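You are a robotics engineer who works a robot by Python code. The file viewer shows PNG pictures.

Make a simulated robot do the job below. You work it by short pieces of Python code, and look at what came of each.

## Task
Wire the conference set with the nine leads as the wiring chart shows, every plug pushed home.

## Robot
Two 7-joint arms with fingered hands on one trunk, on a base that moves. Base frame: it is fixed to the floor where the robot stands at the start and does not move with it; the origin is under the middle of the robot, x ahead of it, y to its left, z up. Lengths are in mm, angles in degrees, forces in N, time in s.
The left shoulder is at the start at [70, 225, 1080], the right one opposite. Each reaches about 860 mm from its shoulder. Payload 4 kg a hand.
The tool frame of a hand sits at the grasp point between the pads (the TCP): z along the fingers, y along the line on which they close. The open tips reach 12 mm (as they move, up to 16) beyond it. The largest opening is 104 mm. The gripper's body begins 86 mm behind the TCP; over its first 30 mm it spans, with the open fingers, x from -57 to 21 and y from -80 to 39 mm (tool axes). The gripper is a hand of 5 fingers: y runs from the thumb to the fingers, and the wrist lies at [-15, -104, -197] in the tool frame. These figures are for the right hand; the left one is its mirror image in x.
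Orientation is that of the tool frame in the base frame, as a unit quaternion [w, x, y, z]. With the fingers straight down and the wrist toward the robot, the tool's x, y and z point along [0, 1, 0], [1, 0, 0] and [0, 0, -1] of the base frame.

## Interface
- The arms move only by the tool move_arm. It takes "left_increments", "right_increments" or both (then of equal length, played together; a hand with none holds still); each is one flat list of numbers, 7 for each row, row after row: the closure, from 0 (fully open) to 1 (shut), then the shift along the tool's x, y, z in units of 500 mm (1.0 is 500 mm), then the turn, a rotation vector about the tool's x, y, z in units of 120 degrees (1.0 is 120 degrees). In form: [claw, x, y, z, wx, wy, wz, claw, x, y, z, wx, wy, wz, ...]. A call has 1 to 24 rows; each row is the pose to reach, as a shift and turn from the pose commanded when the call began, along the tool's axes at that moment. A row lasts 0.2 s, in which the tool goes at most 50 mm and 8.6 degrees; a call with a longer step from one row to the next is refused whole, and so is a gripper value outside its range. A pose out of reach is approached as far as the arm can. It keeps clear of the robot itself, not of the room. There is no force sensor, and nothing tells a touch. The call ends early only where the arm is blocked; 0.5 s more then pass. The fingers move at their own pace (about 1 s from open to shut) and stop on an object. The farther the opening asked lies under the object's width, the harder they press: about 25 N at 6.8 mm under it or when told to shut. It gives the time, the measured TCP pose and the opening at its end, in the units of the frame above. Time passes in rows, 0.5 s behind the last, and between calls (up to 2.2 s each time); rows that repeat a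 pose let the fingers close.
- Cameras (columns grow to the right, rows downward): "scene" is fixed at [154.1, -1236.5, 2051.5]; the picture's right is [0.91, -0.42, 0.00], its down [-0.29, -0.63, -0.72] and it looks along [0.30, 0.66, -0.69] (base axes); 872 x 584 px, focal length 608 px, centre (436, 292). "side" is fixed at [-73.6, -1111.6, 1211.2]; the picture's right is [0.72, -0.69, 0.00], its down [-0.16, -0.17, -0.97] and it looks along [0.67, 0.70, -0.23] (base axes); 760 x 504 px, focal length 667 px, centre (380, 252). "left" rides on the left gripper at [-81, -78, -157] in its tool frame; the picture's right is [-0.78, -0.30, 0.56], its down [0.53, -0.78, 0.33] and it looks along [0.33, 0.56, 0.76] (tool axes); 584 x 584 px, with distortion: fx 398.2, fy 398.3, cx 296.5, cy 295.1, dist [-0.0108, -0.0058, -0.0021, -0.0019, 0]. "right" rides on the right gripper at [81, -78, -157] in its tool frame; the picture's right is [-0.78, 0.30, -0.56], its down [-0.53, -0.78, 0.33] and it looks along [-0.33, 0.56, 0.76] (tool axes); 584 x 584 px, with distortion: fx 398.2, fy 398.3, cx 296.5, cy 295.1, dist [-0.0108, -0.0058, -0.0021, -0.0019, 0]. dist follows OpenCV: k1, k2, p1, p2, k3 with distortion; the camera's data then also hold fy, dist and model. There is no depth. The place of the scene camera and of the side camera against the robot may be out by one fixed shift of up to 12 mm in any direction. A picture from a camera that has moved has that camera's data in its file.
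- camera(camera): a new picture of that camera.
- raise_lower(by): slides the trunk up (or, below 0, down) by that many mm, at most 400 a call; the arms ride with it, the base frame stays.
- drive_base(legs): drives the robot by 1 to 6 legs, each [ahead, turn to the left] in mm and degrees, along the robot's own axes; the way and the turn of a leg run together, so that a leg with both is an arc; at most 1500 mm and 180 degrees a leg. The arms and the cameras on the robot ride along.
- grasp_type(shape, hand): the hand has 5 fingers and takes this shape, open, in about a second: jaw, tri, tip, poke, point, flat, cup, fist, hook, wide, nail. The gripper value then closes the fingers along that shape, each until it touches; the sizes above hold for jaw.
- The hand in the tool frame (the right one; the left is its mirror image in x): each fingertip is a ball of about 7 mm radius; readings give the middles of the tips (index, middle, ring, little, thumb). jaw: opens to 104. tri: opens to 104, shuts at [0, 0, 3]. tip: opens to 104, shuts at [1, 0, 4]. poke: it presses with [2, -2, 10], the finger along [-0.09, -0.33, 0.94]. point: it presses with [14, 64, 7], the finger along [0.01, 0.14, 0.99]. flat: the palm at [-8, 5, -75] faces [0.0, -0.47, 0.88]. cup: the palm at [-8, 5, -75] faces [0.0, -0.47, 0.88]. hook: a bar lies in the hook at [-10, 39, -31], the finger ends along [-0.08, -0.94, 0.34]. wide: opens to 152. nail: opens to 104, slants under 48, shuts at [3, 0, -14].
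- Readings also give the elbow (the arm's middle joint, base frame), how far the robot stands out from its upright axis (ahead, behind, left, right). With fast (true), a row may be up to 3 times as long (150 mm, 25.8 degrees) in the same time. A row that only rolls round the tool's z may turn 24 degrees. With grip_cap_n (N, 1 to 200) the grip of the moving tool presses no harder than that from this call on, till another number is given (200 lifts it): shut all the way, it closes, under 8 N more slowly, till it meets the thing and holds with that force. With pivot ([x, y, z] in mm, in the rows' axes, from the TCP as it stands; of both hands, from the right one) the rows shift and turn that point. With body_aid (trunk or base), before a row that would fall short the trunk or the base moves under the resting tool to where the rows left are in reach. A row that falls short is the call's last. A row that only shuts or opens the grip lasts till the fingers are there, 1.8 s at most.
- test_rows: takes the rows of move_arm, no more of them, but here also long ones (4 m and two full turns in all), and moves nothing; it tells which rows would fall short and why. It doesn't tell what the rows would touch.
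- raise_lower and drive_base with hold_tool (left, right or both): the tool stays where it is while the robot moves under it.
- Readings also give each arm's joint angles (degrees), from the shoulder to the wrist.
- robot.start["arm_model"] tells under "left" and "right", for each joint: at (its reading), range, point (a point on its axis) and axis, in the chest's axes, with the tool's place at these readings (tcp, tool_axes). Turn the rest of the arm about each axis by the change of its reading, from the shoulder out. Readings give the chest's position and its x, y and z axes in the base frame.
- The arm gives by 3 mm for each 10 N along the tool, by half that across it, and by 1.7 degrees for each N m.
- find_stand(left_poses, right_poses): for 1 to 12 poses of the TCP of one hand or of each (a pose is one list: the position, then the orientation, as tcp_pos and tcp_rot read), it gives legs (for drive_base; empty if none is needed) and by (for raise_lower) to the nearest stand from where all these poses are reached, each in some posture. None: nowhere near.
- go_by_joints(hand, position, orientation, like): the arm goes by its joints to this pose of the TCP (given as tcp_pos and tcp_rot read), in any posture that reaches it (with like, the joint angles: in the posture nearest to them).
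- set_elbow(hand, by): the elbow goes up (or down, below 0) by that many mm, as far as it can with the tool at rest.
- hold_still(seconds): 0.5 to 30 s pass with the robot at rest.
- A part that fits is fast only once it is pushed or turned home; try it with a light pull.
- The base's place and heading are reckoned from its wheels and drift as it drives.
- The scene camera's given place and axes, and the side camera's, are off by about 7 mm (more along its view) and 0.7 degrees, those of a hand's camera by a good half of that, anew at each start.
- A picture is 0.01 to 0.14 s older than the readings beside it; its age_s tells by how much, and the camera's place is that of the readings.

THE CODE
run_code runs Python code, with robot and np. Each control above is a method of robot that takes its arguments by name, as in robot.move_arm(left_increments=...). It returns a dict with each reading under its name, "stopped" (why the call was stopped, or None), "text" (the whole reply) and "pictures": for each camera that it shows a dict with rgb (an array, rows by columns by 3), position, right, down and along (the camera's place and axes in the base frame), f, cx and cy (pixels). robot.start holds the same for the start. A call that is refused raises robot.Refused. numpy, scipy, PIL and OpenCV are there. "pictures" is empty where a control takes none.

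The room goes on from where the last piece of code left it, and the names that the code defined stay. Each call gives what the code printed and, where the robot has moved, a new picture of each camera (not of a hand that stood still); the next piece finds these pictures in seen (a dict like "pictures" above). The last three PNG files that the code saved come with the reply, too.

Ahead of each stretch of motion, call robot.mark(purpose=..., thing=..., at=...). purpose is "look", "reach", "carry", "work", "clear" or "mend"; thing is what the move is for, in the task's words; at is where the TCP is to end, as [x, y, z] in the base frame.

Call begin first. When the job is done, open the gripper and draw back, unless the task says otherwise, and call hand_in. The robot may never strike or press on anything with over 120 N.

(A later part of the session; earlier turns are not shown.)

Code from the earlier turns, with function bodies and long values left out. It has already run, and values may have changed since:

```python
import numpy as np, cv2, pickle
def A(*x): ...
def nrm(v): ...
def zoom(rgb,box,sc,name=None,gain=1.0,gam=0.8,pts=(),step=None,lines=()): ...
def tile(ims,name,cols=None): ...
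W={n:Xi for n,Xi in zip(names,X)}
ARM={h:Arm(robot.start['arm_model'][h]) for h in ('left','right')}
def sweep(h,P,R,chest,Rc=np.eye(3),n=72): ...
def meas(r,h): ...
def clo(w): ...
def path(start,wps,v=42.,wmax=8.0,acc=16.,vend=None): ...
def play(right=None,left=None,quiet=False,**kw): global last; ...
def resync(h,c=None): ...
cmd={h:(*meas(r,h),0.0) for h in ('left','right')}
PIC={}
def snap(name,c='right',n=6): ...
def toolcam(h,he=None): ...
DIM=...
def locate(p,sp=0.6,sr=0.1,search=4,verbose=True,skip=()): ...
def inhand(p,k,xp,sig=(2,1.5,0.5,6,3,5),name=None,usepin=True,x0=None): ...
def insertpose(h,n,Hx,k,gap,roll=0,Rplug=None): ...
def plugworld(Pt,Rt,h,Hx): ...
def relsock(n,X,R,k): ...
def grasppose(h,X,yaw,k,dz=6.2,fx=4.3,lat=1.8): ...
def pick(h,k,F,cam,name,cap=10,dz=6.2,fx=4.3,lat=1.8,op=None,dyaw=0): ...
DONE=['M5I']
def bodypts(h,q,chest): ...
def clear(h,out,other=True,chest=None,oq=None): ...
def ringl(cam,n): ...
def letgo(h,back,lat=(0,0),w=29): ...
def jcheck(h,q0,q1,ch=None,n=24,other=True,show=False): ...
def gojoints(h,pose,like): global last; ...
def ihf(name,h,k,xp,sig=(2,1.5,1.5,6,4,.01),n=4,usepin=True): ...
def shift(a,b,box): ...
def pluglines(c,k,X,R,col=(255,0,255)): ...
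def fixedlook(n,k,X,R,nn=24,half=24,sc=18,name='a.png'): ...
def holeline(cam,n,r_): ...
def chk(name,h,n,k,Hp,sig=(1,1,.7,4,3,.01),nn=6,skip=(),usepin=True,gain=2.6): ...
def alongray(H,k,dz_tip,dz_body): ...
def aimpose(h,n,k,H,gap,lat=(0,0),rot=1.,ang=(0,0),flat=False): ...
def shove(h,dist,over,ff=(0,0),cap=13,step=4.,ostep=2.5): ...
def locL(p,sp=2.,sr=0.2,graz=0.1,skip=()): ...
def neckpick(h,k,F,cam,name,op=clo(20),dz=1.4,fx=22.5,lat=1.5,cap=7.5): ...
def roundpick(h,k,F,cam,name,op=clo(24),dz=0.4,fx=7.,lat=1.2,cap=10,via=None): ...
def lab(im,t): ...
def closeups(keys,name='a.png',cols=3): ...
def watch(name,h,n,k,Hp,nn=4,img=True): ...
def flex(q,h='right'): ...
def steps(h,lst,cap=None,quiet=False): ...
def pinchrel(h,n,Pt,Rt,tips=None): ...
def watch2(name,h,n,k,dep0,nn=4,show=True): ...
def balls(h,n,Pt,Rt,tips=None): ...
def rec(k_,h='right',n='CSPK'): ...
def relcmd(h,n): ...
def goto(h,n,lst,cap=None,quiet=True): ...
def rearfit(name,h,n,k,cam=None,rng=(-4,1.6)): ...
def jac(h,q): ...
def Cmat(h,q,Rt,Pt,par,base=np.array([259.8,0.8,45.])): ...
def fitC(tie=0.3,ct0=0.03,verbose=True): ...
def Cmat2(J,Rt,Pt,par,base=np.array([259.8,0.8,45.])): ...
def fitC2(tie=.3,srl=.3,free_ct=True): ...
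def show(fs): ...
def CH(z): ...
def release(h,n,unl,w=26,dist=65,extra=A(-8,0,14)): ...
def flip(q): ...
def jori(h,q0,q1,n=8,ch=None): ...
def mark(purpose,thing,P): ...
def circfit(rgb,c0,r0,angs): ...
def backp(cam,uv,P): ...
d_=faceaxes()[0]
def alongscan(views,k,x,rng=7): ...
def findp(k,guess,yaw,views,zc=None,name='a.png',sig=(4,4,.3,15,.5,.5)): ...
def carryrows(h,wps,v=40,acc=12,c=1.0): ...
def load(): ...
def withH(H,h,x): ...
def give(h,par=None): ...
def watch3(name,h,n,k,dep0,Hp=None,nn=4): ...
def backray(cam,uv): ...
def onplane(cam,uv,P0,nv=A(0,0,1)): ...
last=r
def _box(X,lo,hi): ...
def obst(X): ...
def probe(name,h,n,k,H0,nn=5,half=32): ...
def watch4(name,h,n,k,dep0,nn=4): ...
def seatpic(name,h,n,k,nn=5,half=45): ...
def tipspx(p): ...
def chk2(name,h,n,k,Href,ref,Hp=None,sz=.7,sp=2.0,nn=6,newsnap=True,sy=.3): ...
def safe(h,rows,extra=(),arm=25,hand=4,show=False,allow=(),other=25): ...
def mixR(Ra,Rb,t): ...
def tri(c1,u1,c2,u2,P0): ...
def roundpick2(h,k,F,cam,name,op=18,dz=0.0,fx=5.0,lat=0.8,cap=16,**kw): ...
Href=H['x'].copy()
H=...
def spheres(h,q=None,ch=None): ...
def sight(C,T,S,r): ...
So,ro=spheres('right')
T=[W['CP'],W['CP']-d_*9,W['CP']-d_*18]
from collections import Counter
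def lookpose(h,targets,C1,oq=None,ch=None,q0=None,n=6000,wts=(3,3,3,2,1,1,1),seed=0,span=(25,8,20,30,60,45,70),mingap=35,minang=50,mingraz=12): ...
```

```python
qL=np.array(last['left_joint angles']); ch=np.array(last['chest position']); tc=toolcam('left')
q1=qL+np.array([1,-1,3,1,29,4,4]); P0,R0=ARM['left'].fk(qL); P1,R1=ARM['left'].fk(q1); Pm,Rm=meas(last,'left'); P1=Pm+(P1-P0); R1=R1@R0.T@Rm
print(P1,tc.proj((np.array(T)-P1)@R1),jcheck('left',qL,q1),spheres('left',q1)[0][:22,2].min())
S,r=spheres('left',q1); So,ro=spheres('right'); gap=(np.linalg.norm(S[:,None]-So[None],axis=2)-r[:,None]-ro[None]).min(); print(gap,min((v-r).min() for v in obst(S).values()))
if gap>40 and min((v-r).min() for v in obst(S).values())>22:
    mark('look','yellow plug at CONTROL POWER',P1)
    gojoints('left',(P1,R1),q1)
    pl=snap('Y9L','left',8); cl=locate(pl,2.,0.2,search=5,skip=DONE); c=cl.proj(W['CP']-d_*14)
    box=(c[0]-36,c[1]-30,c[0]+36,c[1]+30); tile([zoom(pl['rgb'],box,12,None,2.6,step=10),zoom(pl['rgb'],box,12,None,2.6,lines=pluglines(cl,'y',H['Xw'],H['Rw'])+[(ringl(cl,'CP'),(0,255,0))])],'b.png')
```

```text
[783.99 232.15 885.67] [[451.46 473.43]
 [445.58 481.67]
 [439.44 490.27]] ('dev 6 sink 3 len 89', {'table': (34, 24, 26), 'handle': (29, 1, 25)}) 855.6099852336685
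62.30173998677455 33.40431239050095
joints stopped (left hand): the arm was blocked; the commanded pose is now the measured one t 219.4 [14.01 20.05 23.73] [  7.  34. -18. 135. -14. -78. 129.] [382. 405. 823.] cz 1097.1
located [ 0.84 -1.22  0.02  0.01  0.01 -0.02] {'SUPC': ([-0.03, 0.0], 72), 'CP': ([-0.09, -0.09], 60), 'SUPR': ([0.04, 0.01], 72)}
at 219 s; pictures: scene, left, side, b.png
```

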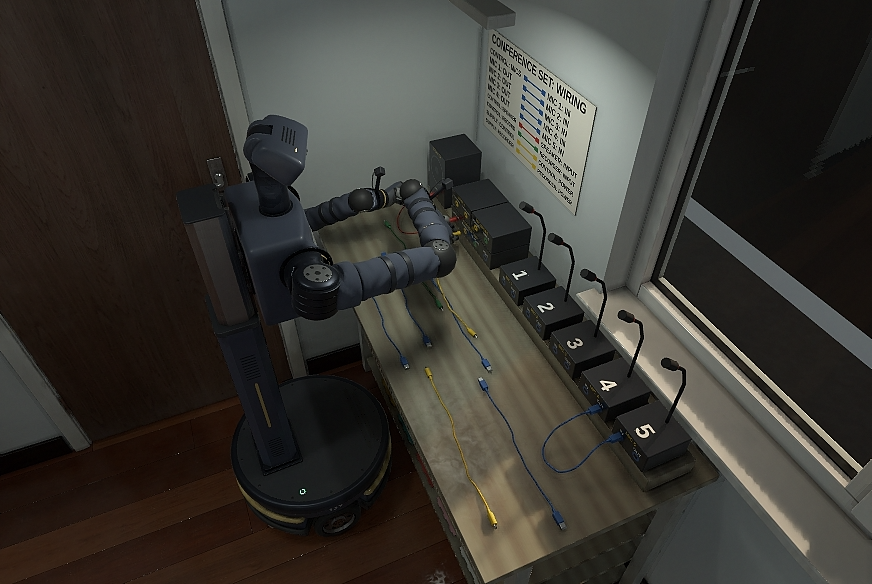

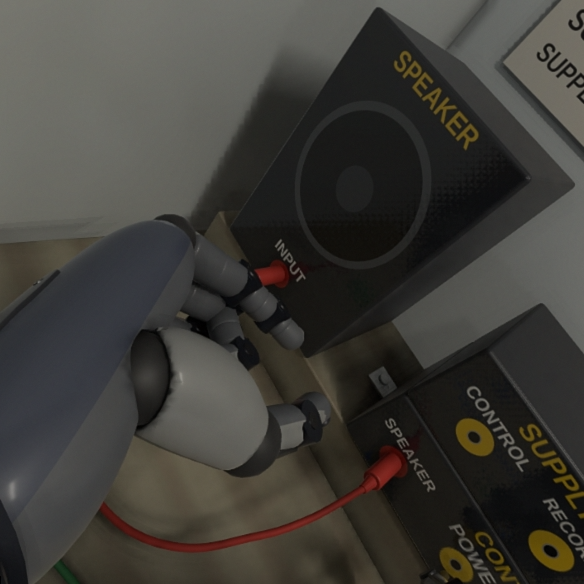

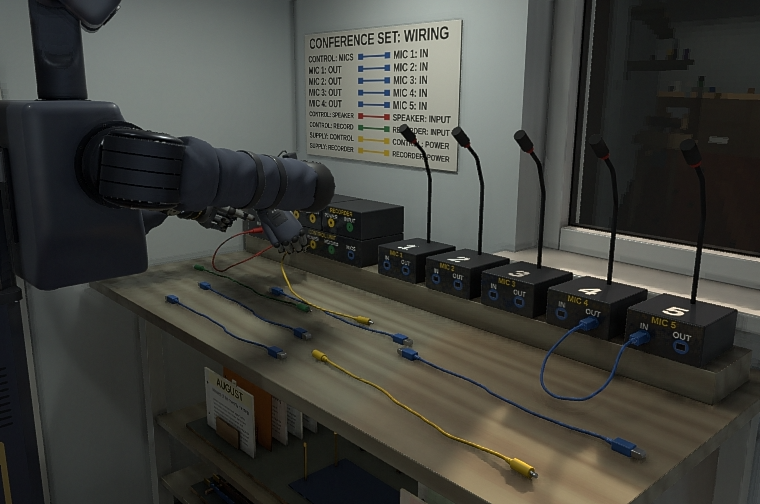

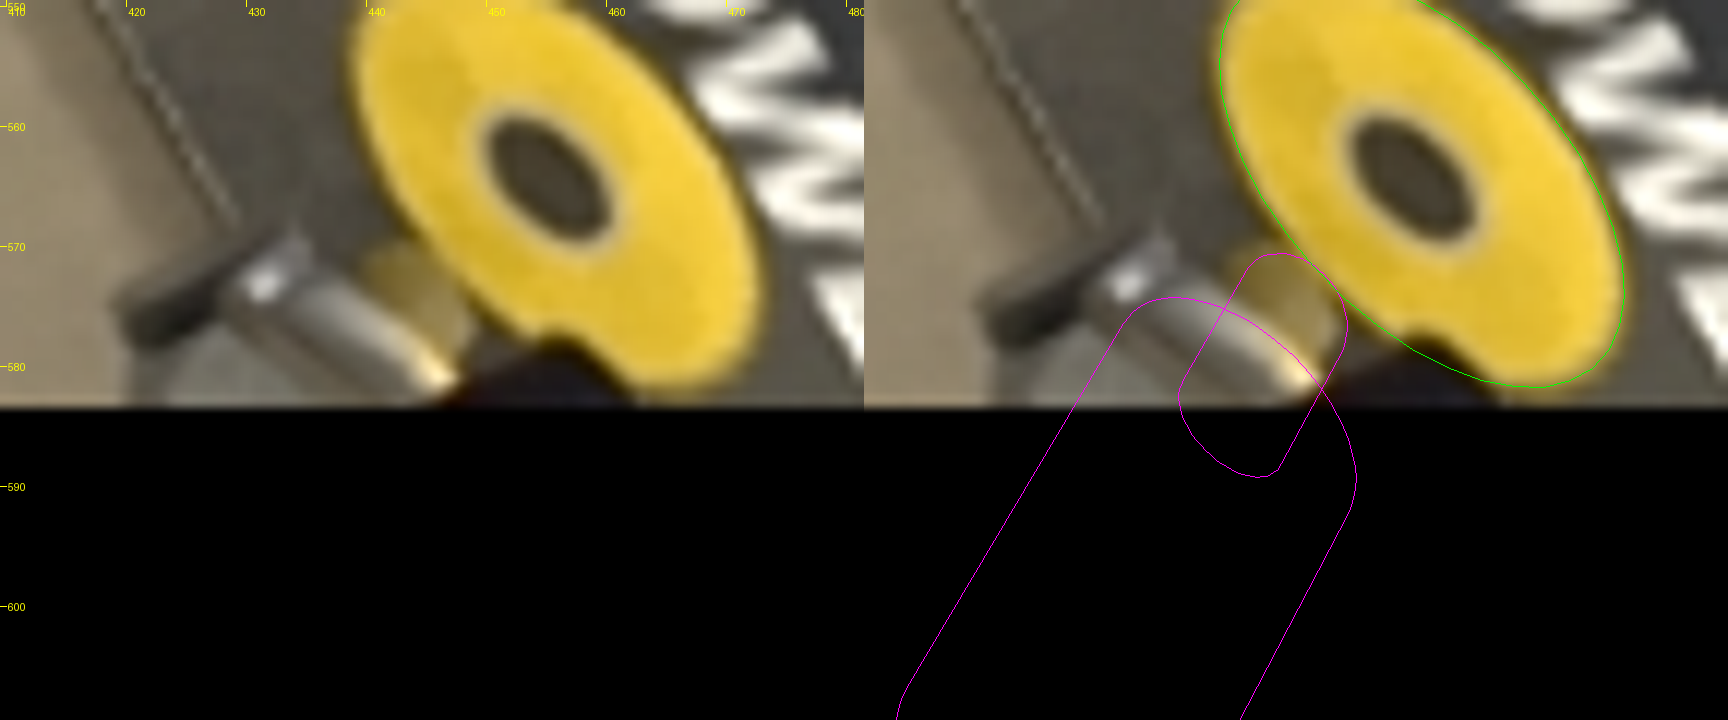

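```python
print(load(),last['robot x, y, heading'],last['chest position'],meas(last,'right')[0]-cmd['right'][0],last['right_fingertips'][0],last['right_fingertips'][4])
qb=np.array(last['left_joint angles']); Pm,Rm=meas(last,'left'); ch=np.array(last['chest position'])
for s in sorted([s for s in sweep('left',Pm,Rm,ch,n=36) if s[1][1]<90 and s[1][5]<0 and -10<s[0]<65],key=lambda s:s[0]): print(round(s[0]),np.round(s[1]),np.round(s[2]),round(s[3]),clear('left',[(s[1],0,None)],False))
```

```text
[-1.15  0.05 -0.03] [260.1, 0.7, -0.2] [258.7, 1.2, 1097.1] [1.02 0.73 2.17] [1.0, 10.1, 5.0] [1.6, -12.3, 2.8]
0 [  1.   0.   1. 135. -16. -68.  92.] [357. 227. 768.] 9 {'table': (22, 0, 26)}
10 [  2.   9.  -4. 135. -16. -71. 102.] [358. 277. 772.] 9 {'table': (23, 0, 26)}
20 [  3.  18.  -8. 135. -15. -73. 112.] [363. 325. 783.] 9 {'table': (25, 0, 26), 'handle': (37, 0, 25)}
30 [  5.  27. -14. 135. -15. -76. 121.] [372. 370. 803.] 9 {'table': (30, 0, 26), 'wall': (24, 0, 25), 'handle': (-4, 0, 25)}
40 [  8.  35. -20. 135. -14. -78. 131.] [383. 411. 829.] 9 {'table': (41, 0, 26), 'wall': (-17, 0, 25), 'handle': (-21, 0, 25)}
50 [ 12.  44. -27. 135. -12. -80. 140.] [397. 447. 861.] 9 {'wall': (-53, 0, 25), 'handle': (-15, 0, 24)}
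60 [ 19.  51. -36. 135. -10. -82. 149.] [414. 476. 898.] 9 {'wall': (-83, 0, 25), 'handle': (-4, 0, 24)}
at 219 s; pictures: none, as the robot has not moved
```

```python
mark('mend','left elbow off the wall',Pm)
r=robot.set_elbow(hand='left',by=-38); last=r; resync('left'); print(r['stopped'],r['left_elbow'],r['left_joint angles'],load(),cmd['left'][0])
H=chk2('Y10','right','CP','y',Href,'Y8')
pl=snap('Y10L','left',10); cl=locate(pl,2.,0.2,search=5,skip=DONE); c=cl.proj(W['CP']-d_*8)
box=(c[0]-26,c[1]-24,c[0]+26,c[1]+14); tile([zoom(pl['rgb'],box,16,None,2.8,step=5),zoom(pl['rgb'],box,16,None,2.8,lines=pluglines(cl,'y',H['Xw'],H['Rw'])+[(ringl(cl,'CP'),(0,255,0))])],'b.png')
```

```text
None [366.5, 351.4, 794.7] [3.2, 22.6, -10.4, 134.9, -14.9, -74.4, 116.4] [-1.15 -0.53 -0.03] [797.7 252.1 909.3]
in hand [ 5.14  0.81 -4.58  3.51 -1.03  0.  ] sd [0.16 0.23 0.51 0.92 1.35 0.01] mad 0.10 81 tip [26.8   2.14 -4.97]
  dy -0.92 true-cmd [0.52 1.02 0.98] load [-1.15 -0.53 -0.03] ['SUPC', 'CP', 'SUPR', 'CREC', 'RECP', 'CMIC'] 
  TIP CP [-9.14  1.06 -2.06] ang [ 2.98  0.32 29.78]
located [ 0.62 -1.54  0.17 -0.    0.01 -0.05] {'SUPC': ([-0.04, 0.02], 72), 'CP': ([-0.03, -0.03], 68), 'SUPR': ([0.05, 0.0], 72)}
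at 220 s; pictures: scene, side, cY10.png, b.png
```

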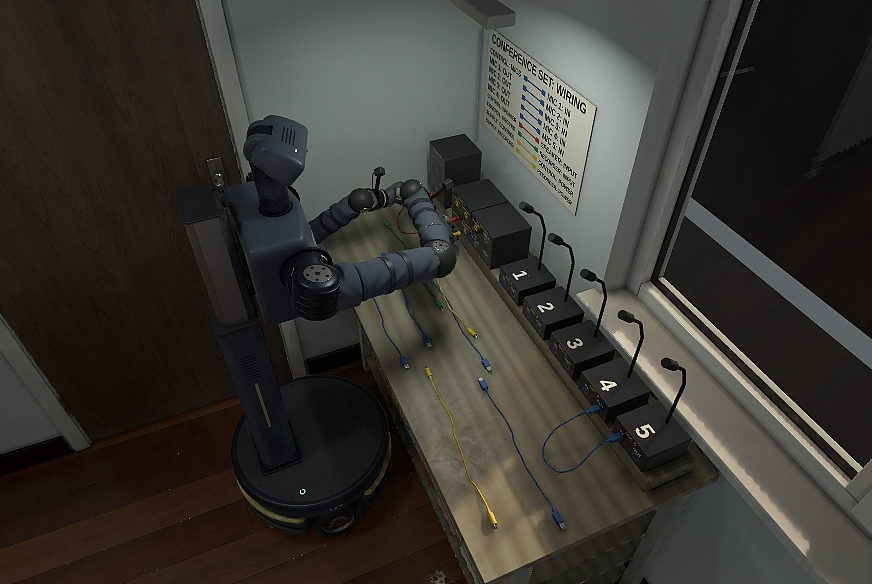

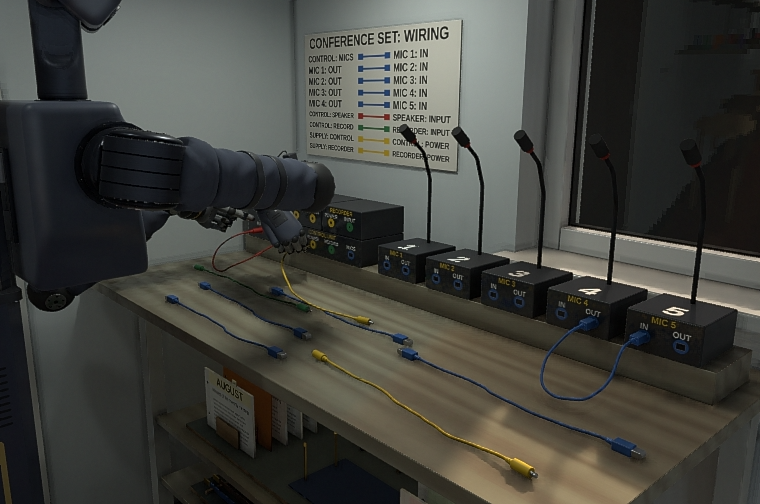

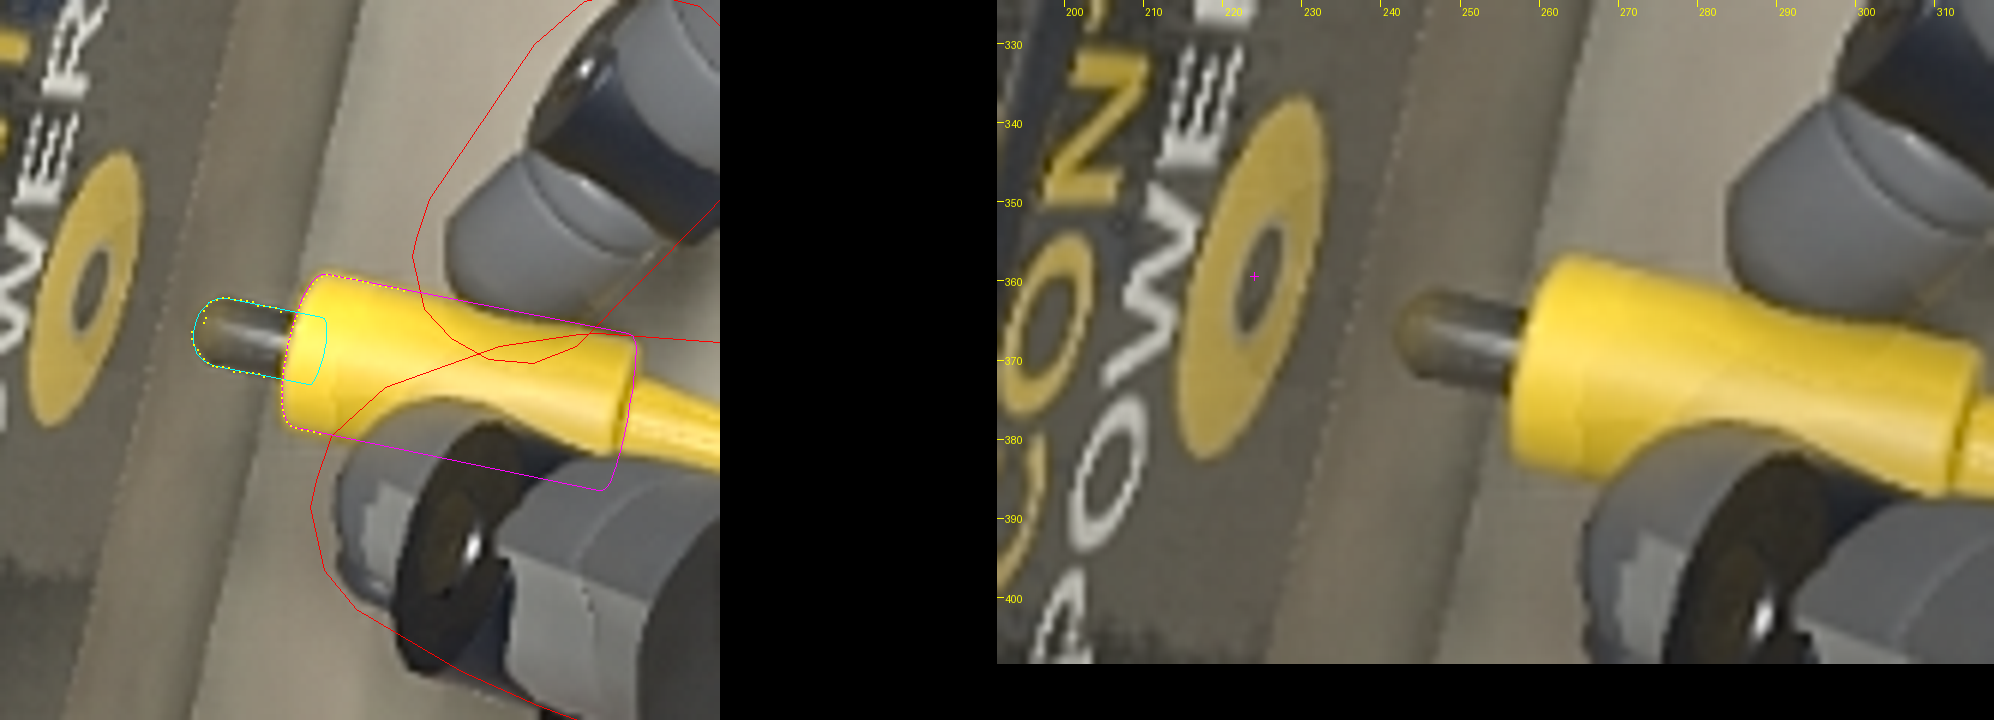

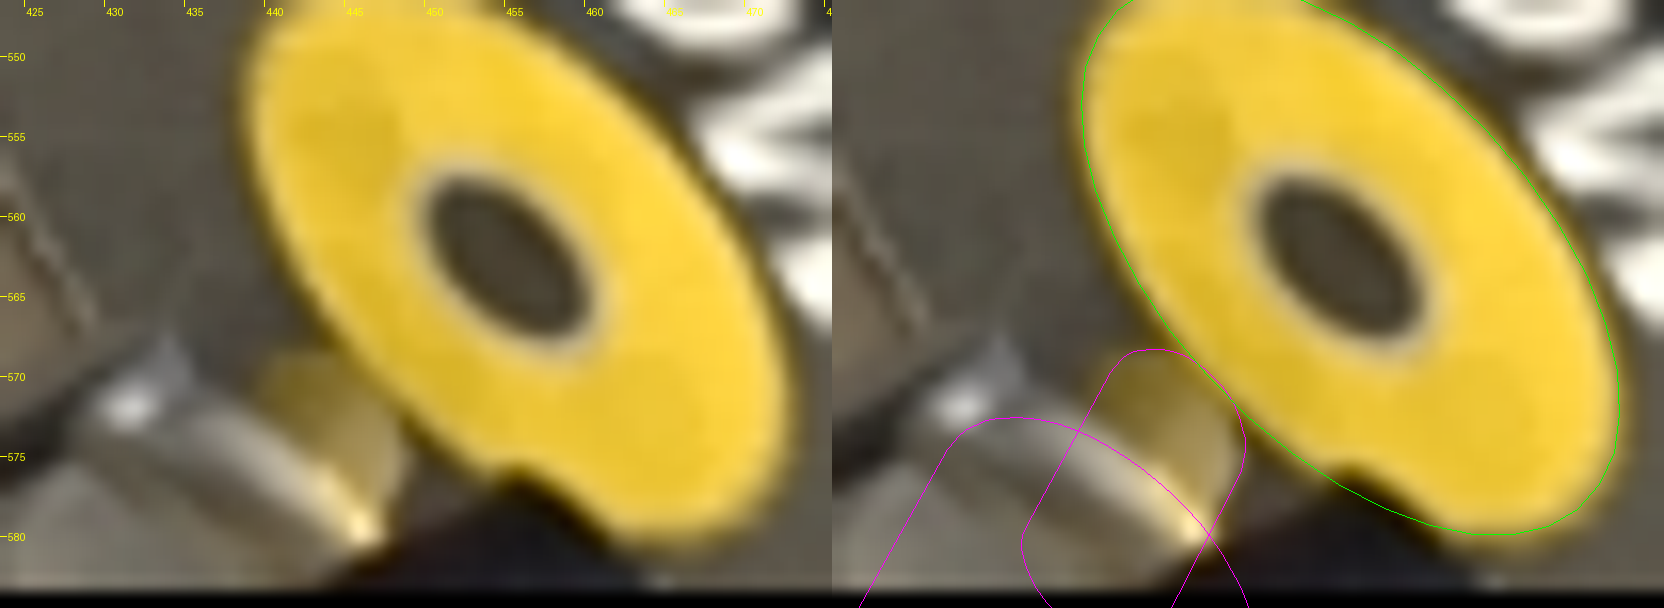

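```python
def viashift(H,k,cam2,dpx):
    """move the estimate along the first camera's ray till the tip has shifted by dpx (across the pin) in the second camera"""
    T=H['Xw']+H['Rw'][:,0]*(DIM[k]['L']+DIM[k]['pl']); u=nrm(cam2.proj(T)-cam2.proj(T-H['Rw'][:,0])); n2=A(-u[1],u[0]); n2*=np.sign(n2[0]); ray=nrm(T-H['cam'].C)
    s=(cam2.proj(T+ray)-cam2.proj(T))@n2; t=dpx/s; print('px per mm along the ray %.2f; shift %.2f'%(s,t)); H=dict(H); H['Xw']=H['Xw']+ray*t; return H
H1=viashift(H,'y',cl,-0.7); print(relsock('CP',H1['Xw'],H1['Rw'],'y'))
tg=aimpose('right','CP','y',H1,2.2,rot=0.7); P0,R0,_=cmd['right']
dl=tg[0]-P0; lat=dl-d_*(dl@d_)
rows=[(P0+lat*.5+d_*0.6,mixR(R0,tg[1],.5),1.),(P0+lat+d_*2,tg[1],1.),(P0+lat+d_*(dl@d_+2)/2,tg[1],1.),tg]
if safe('right',rows,[(tg[0]+d_*14,tg[1],1)]):
    mark('work','yellow plug into CONTROL POWER',W['CP']-d_*18)
    play(right=rows); H=chk2('Y11','right','CP','y',Href,'Y8')
    pl=snap('Y11L','left',10); cl=locate(pl,2.,0.2,search=5,skip=DONE+['CP']); c=cl.proj(W['CP']-d_*5)
    box=(c[0]-24,c[1]-22,c[0]+24,c[1]+16); tile([zoom(pl['rgb'],box,17,None,2.6,step=5),zoom(pl['rgb'],box,17,None,2.6,lines=pluglines(cl,'y',H['Xw'],H['Rw'])+[(ringl(cl,'CP'),(0,255,0))])],'b.png')
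```

```text
px per mm along the ray -1.16; shift 0.60
(array([-8.97,  1.13, -2.63]), array([ 2.98,  0.32, 29.78]))
4 rows; err 0.0 margin 15 end 17 step 3 q [  80.   -6.  -88.   75. -131.  100.   14.] elbow [ 650. -172. 1041.] {('plinth', 'hand'): 12, ('stack', 'hand'): 5} other (43, 1, 19) | every row is in reach 
r t221.4 [848.2 106.2 858. ] err [ 0.07  2.56 -0.27] [-0.22 -0.17  0.39] w 4.7 q [  82.   -6.  -91.   75. -128.   98.   15.] el [ 651. -169. 1058.] cz 1099.4
in hand [ 5.14  0.79 -4.59  4.65 -0.62  0.  ] sd [0.17 0.23 0.52 0.98 1.3  0.01] mad 0.09 78 tip [26.77  2.55 -4.83]
  dy -0.96 true-cmd [0.14 1.99 0.19] load [-3.45  0.05 -0.03] ['CP', 'SUPR', 'CREC', 'RECP', 'CMIC'] 
  TIP CP [-2.77  1.32  0.23] ang [ 1.96  1.25 29.75]
located [ 0.21  0.13  0.82 -0.02 -0.01  0.  ] {'SUPC': ([0.0, 0.01], 72), 'SUPR': ([-0.0, -0.0], 72)}
at 222 s; pictures: scene, right, side, cY11.png, b.png
```

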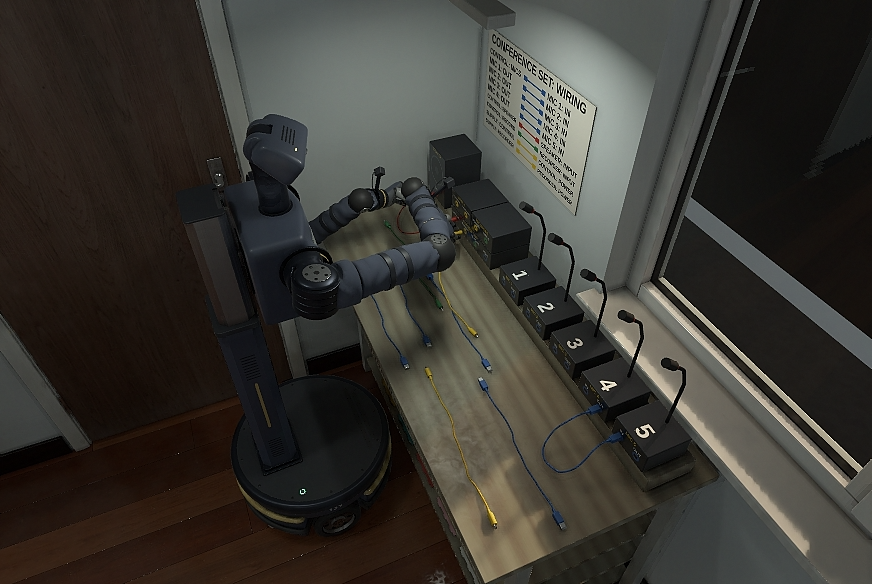

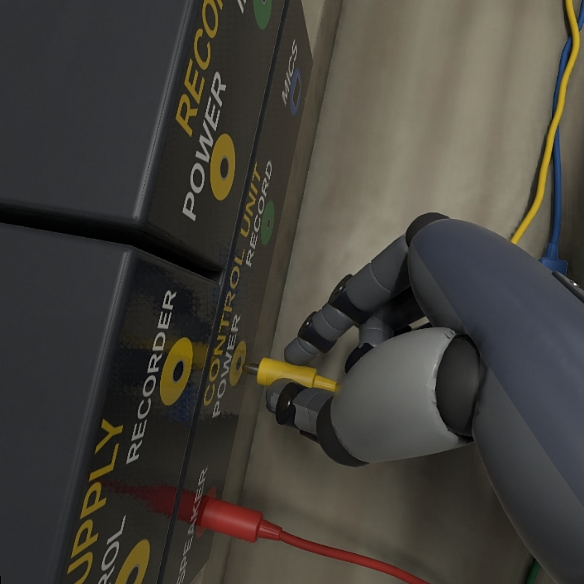

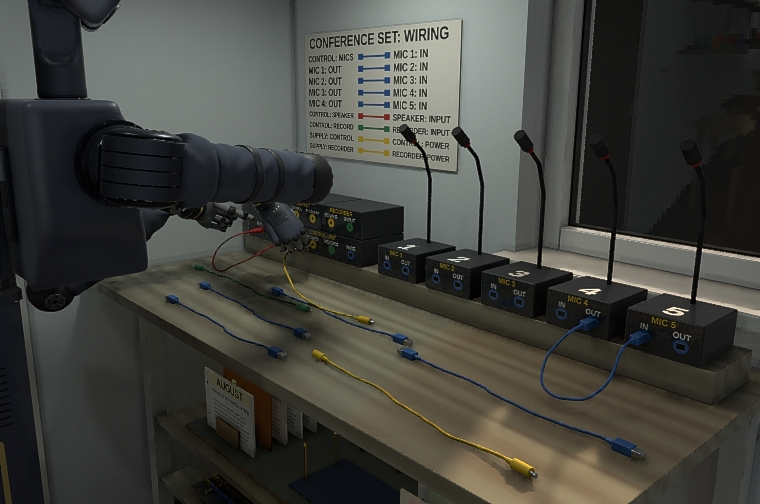

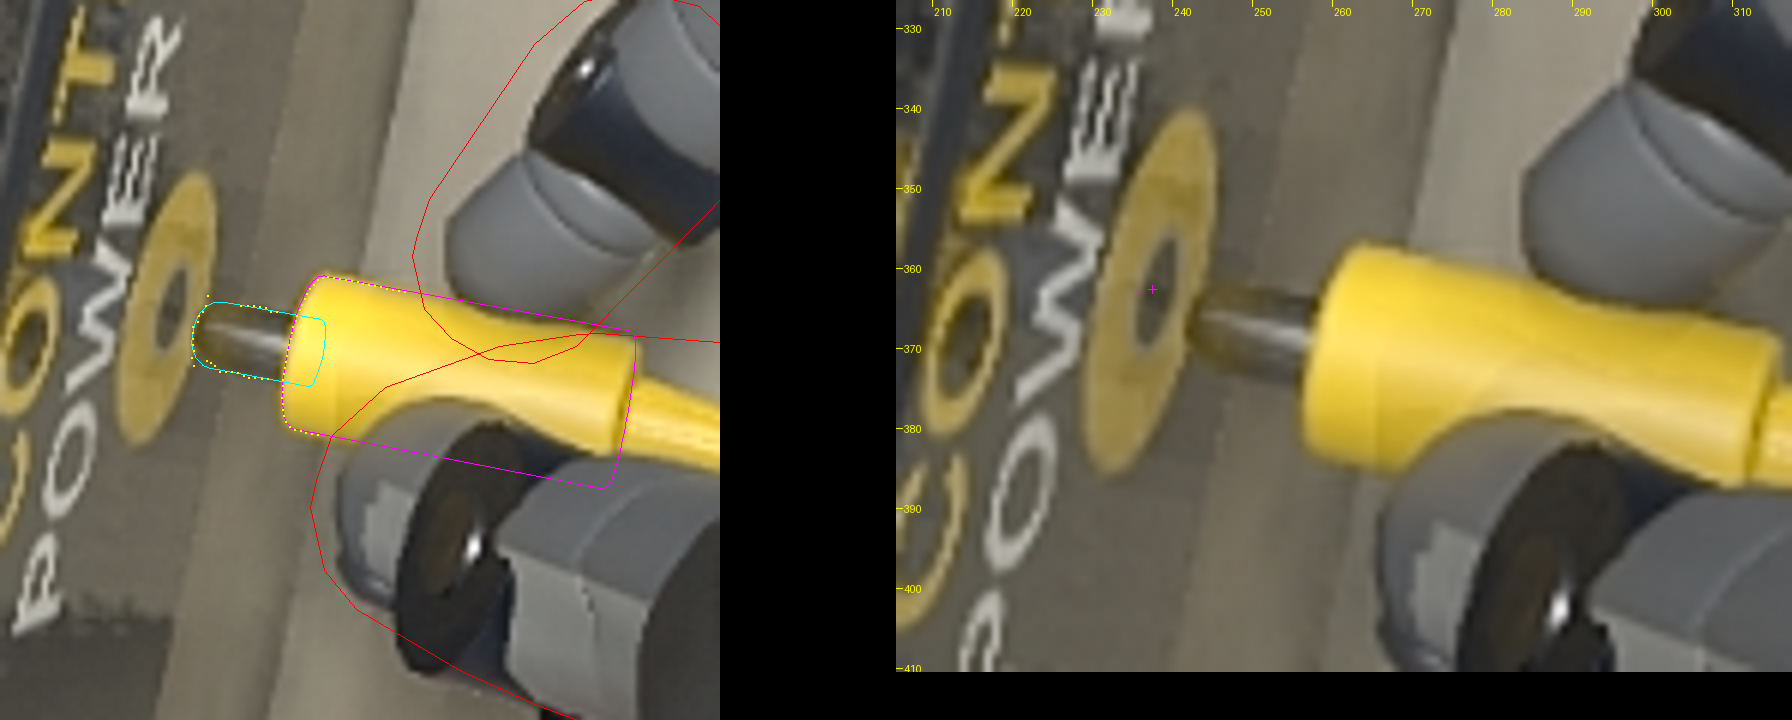

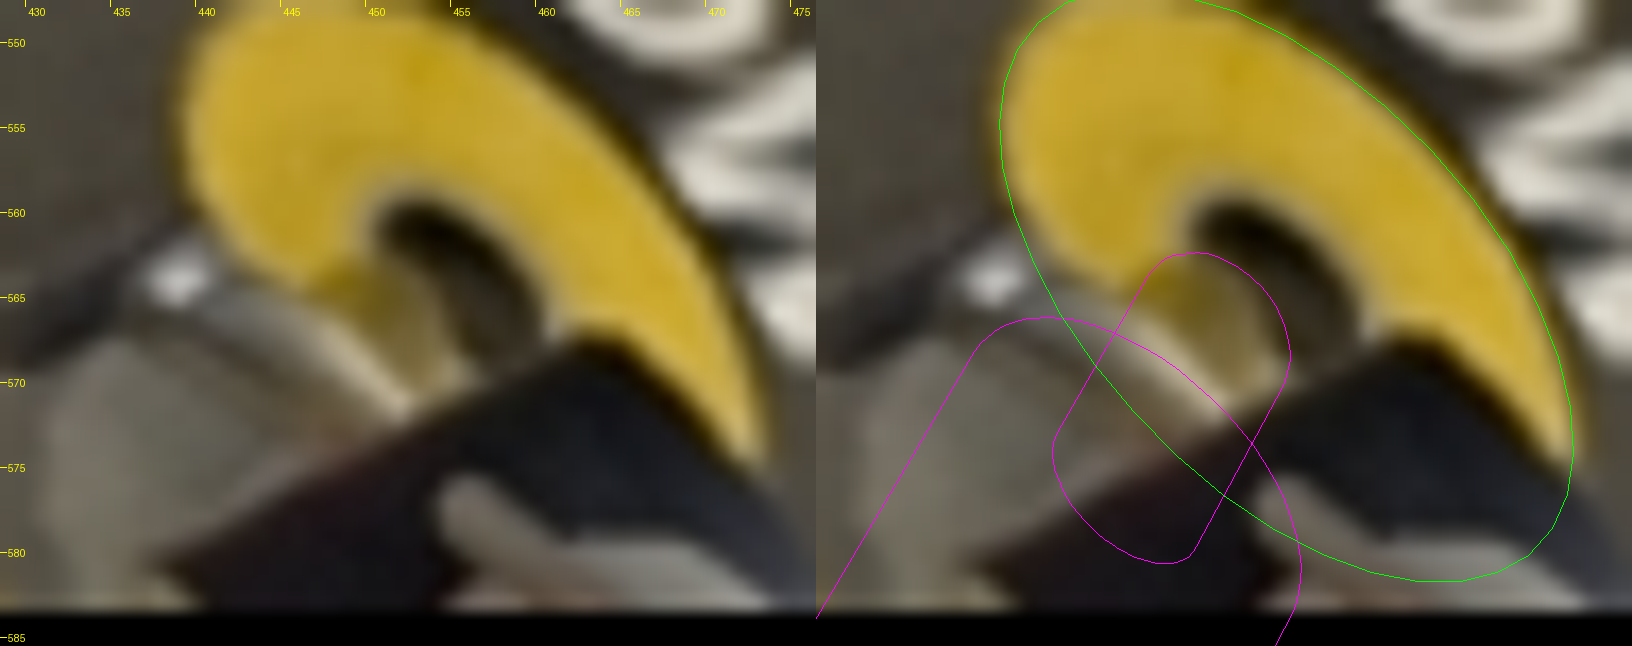

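```python
import inspect
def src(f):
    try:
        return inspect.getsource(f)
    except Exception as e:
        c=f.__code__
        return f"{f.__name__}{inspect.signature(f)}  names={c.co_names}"
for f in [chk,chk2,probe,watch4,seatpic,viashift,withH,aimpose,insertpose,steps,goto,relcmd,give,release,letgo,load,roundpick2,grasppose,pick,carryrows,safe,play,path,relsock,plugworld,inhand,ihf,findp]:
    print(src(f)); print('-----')
```

```text
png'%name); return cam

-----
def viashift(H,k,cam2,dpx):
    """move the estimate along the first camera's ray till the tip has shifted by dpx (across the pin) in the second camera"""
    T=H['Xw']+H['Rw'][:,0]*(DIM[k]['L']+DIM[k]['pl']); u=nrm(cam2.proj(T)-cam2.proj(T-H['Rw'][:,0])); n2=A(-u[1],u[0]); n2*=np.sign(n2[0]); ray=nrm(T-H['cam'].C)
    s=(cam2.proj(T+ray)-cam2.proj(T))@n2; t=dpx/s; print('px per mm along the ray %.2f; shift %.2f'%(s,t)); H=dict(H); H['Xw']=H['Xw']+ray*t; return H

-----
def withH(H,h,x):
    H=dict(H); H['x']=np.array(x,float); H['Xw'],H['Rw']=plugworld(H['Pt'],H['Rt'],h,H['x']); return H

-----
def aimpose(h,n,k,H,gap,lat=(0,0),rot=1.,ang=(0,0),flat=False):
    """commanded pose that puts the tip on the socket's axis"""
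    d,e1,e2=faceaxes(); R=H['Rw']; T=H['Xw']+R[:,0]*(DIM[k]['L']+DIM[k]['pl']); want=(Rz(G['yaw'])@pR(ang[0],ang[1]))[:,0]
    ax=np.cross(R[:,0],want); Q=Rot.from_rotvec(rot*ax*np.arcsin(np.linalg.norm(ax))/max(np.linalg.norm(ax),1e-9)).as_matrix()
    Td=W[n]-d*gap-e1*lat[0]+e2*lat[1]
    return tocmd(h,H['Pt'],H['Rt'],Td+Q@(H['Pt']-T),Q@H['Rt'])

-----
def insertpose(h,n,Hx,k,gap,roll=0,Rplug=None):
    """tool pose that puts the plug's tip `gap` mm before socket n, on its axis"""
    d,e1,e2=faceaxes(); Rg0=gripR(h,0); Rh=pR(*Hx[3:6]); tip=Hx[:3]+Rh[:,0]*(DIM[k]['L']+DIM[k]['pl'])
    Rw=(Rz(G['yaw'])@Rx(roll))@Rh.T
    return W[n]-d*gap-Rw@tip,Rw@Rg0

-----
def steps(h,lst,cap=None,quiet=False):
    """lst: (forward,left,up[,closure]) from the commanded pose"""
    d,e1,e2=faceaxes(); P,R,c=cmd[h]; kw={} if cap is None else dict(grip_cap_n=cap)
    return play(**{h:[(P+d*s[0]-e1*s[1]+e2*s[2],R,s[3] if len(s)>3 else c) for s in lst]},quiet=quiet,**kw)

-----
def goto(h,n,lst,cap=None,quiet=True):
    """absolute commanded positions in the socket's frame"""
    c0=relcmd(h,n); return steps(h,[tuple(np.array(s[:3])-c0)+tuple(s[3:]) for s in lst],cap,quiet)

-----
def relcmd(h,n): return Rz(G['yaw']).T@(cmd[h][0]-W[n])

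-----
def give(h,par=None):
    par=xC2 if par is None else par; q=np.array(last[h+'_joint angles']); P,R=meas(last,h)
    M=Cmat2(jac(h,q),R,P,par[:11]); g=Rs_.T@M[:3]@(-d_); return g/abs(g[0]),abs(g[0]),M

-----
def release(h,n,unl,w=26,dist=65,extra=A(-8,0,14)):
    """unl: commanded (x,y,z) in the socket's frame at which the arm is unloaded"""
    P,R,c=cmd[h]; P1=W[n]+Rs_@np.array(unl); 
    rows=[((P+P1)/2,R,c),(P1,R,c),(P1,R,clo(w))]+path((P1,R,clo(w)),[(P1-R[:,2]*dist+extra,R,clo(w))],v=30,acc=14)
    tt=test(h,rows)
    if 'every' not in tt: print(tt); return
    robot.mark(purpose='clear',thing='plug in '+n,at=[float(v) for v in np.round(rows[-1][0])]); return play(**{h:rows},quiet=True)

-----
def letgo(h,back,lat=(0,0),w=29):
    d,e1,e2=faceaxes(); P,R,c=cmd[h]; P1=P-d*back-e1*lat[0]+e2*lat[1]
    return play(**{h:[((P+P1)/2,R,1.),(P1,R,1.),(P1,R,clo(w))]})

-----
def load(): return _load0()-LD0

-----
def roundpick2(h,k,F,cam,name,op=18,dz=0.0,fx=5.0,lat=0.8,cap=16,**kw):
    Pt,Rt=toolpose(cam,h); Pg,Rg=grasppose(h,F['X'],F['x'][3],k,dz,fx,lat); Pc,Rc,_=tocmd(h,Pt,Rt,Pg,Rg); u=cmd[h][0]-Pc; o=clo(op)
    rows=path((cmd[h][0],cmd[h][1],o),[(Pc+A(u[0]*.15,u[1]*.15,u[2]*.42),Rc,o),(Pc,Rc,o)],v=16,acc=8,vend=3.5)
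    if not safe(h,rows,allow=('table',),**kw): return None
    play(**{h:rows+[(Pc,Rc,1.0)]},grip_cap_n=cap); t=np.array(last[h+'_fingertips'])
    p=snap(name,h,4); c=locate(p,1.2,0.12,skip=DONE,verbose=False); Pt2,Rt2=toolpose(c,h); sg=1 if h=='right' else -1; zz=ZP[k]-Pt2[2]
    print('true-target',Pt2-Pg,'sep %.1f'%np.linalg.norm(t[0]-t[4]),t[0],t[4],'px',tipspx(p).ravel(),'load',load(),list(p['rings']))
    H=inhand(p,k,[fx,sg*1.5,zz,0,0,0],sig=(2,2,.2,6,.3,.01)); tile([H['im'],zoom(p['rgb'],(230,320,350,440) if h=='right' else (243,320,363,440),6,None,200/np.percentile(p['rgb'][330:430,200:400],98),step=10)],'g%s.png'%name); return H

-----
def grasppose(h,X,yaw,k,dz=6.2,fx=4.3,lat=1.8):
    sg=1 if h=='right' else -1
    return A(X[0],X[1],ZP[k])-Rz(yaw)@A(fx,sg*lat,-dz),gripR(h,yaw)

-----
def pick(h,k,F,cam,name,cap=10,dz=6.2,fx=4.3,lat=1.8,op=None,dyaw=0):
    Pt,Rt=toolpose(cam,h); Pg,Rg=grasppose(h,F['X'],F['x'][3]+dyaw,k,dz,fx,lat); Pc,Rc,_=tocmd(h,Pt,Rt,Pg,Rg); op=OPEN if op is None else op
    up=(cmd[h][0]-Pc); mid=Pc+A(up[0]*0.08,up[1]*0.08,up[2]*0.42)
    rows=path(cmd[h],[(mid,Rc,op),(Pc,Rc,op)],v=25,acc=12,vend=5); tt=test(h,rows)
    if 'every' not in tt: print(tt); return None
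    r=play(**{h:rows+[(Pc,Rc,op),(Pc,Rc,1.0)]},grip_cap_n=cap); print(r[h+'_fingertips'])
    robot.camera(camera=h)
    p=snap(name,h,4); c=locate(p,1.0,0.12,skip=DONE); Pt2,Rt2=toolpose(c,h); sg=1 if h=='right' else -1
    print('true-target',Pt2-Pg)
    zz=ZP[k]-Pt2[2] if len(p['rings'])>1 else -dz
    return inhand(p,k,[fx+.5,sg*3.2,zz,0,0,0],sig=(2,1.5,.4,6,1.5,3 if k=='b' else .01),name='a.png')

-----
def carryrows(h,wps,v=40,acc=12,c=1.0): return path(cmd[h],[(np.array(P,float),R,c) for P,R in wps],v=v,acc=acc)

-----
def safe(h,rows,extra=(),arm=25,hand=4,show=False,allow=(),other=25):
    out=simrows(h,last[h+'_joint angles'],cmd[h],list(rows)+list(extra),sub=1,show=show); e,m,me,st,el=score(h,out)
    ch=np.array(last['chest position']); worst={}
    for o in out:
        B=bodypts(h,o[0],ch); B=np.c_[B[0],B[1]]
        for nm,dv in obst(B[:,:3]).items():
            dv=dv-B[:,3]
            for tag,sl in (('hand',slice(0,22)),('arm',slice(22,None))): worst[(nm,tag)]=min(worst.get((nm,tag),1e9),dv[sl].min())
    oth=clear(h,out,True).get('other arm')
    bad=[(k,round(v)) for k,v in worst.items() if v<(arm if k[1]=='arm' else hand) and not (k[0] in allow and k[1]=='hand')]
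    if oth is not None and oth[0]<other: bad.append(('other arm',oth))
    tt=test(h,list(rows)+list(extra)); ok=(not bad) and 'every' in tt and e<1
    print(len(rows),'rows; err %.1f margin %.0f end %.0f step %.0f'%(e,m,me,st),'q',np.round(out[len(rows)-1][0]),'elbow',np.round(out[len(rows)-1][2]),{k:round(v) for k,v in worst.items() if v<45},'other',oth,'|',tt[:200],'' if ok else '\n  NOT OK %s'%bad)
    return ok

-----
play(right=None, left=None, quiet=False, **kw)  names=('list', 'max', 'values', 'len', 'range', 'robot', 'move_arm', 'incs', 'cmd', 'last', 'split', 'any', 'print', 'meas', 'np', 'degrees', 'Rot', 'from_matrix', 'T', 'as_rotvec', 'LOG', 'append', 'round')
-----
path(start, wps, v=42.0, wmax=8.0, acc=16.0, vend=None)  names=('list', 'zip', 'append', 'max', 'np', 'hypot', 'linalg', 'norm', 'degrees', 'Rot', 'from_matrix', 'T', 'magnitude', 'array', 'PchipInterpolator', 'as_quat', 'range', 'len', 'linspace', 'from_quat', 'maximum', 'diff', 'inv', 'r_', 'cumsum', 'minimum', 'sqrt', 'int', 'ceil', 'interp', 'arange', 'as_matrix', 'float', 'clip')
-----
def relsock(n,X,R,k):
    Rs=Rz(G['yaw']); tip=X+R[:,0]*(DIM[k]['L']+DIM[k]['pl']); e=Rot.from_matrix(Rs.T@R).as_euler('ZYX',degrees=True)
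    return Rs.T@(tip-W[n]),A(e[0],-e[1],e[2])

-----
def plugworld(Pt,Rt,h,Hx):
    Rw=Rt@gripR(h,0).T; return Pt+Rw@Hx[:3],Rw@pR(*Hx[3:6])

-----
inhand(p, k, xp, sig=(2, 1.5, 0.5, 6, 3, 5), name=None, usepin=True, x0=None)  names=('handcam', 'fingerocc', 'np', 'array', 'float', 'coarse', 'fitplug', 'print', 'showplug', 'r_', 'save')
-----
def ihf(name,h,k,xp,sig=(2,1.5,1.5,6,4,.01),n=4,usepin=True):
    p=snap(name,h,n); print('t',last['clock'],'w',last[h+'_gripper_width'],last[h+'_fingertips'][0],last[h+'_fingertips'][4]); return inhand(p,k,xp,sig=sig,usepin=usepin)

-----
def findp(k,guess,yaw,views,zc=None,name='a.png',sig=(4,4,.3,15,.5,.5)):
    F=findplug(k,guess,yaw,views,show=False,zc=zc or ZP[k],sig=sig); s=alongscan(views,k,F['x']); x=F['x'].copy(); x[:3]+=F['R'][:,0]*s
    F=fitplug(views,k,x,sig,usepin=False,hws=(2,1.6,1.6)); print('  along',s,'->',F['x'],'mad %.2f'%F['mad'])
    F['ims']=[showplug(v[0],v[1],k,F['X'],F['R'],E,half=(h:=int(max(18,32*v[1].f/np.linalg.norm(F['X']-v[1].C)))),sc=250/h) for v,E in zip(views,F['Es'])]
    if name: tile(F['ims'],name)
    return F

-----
at 222 s; pictures: none, as the robot has not moved
```

```python
print(H['x'],H['rel'],Href)
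p=PIC['Y11']; pL=PIC['Y11L']
cam=H['cam']
c=cam.proj(W['CP']-d_*8); 
g=200/np.percentile(p['rgb'][330:430,200:400],98)
im1=zoom(p['rgb'],(c[0]-70,c[1]-55,c[0]+90,c[1]+65),5,None,g,step=20)
c2=cl.proj(W['CP']-d_*8)
im2=zoom(pL['rgb'],(c2[0]-50,c2[1]-37.5,c2[0]+50,c2[1]+37.5),8,None,2.0,step=20)
tile([im1,im2],'z1.png')
tile([zoom(p['rgb'],(0,0,584,584),1.3,None,1.8),zoom(pL['rgb'],(0,0,584,584),1.3,None,1.8)],'z2.png')
tile([zoom(robot.camera(camera='scene')['pictures']['scene']['rgb'],(300,50,872,450),1.6,None,1.2)],'z3.png')
```

```text
[ 5.14  0.79 -4.59  4.65 -0.62  0.  ] (array([-2.77,  1.32,  0.23]), array([ 1.96,  1.25, 29.75])) [ 5.38  1.3  -3.54  0.98 -0.02 -0.  ]
at 222 s; pictures: z1.png, z2.png, z3.png
```

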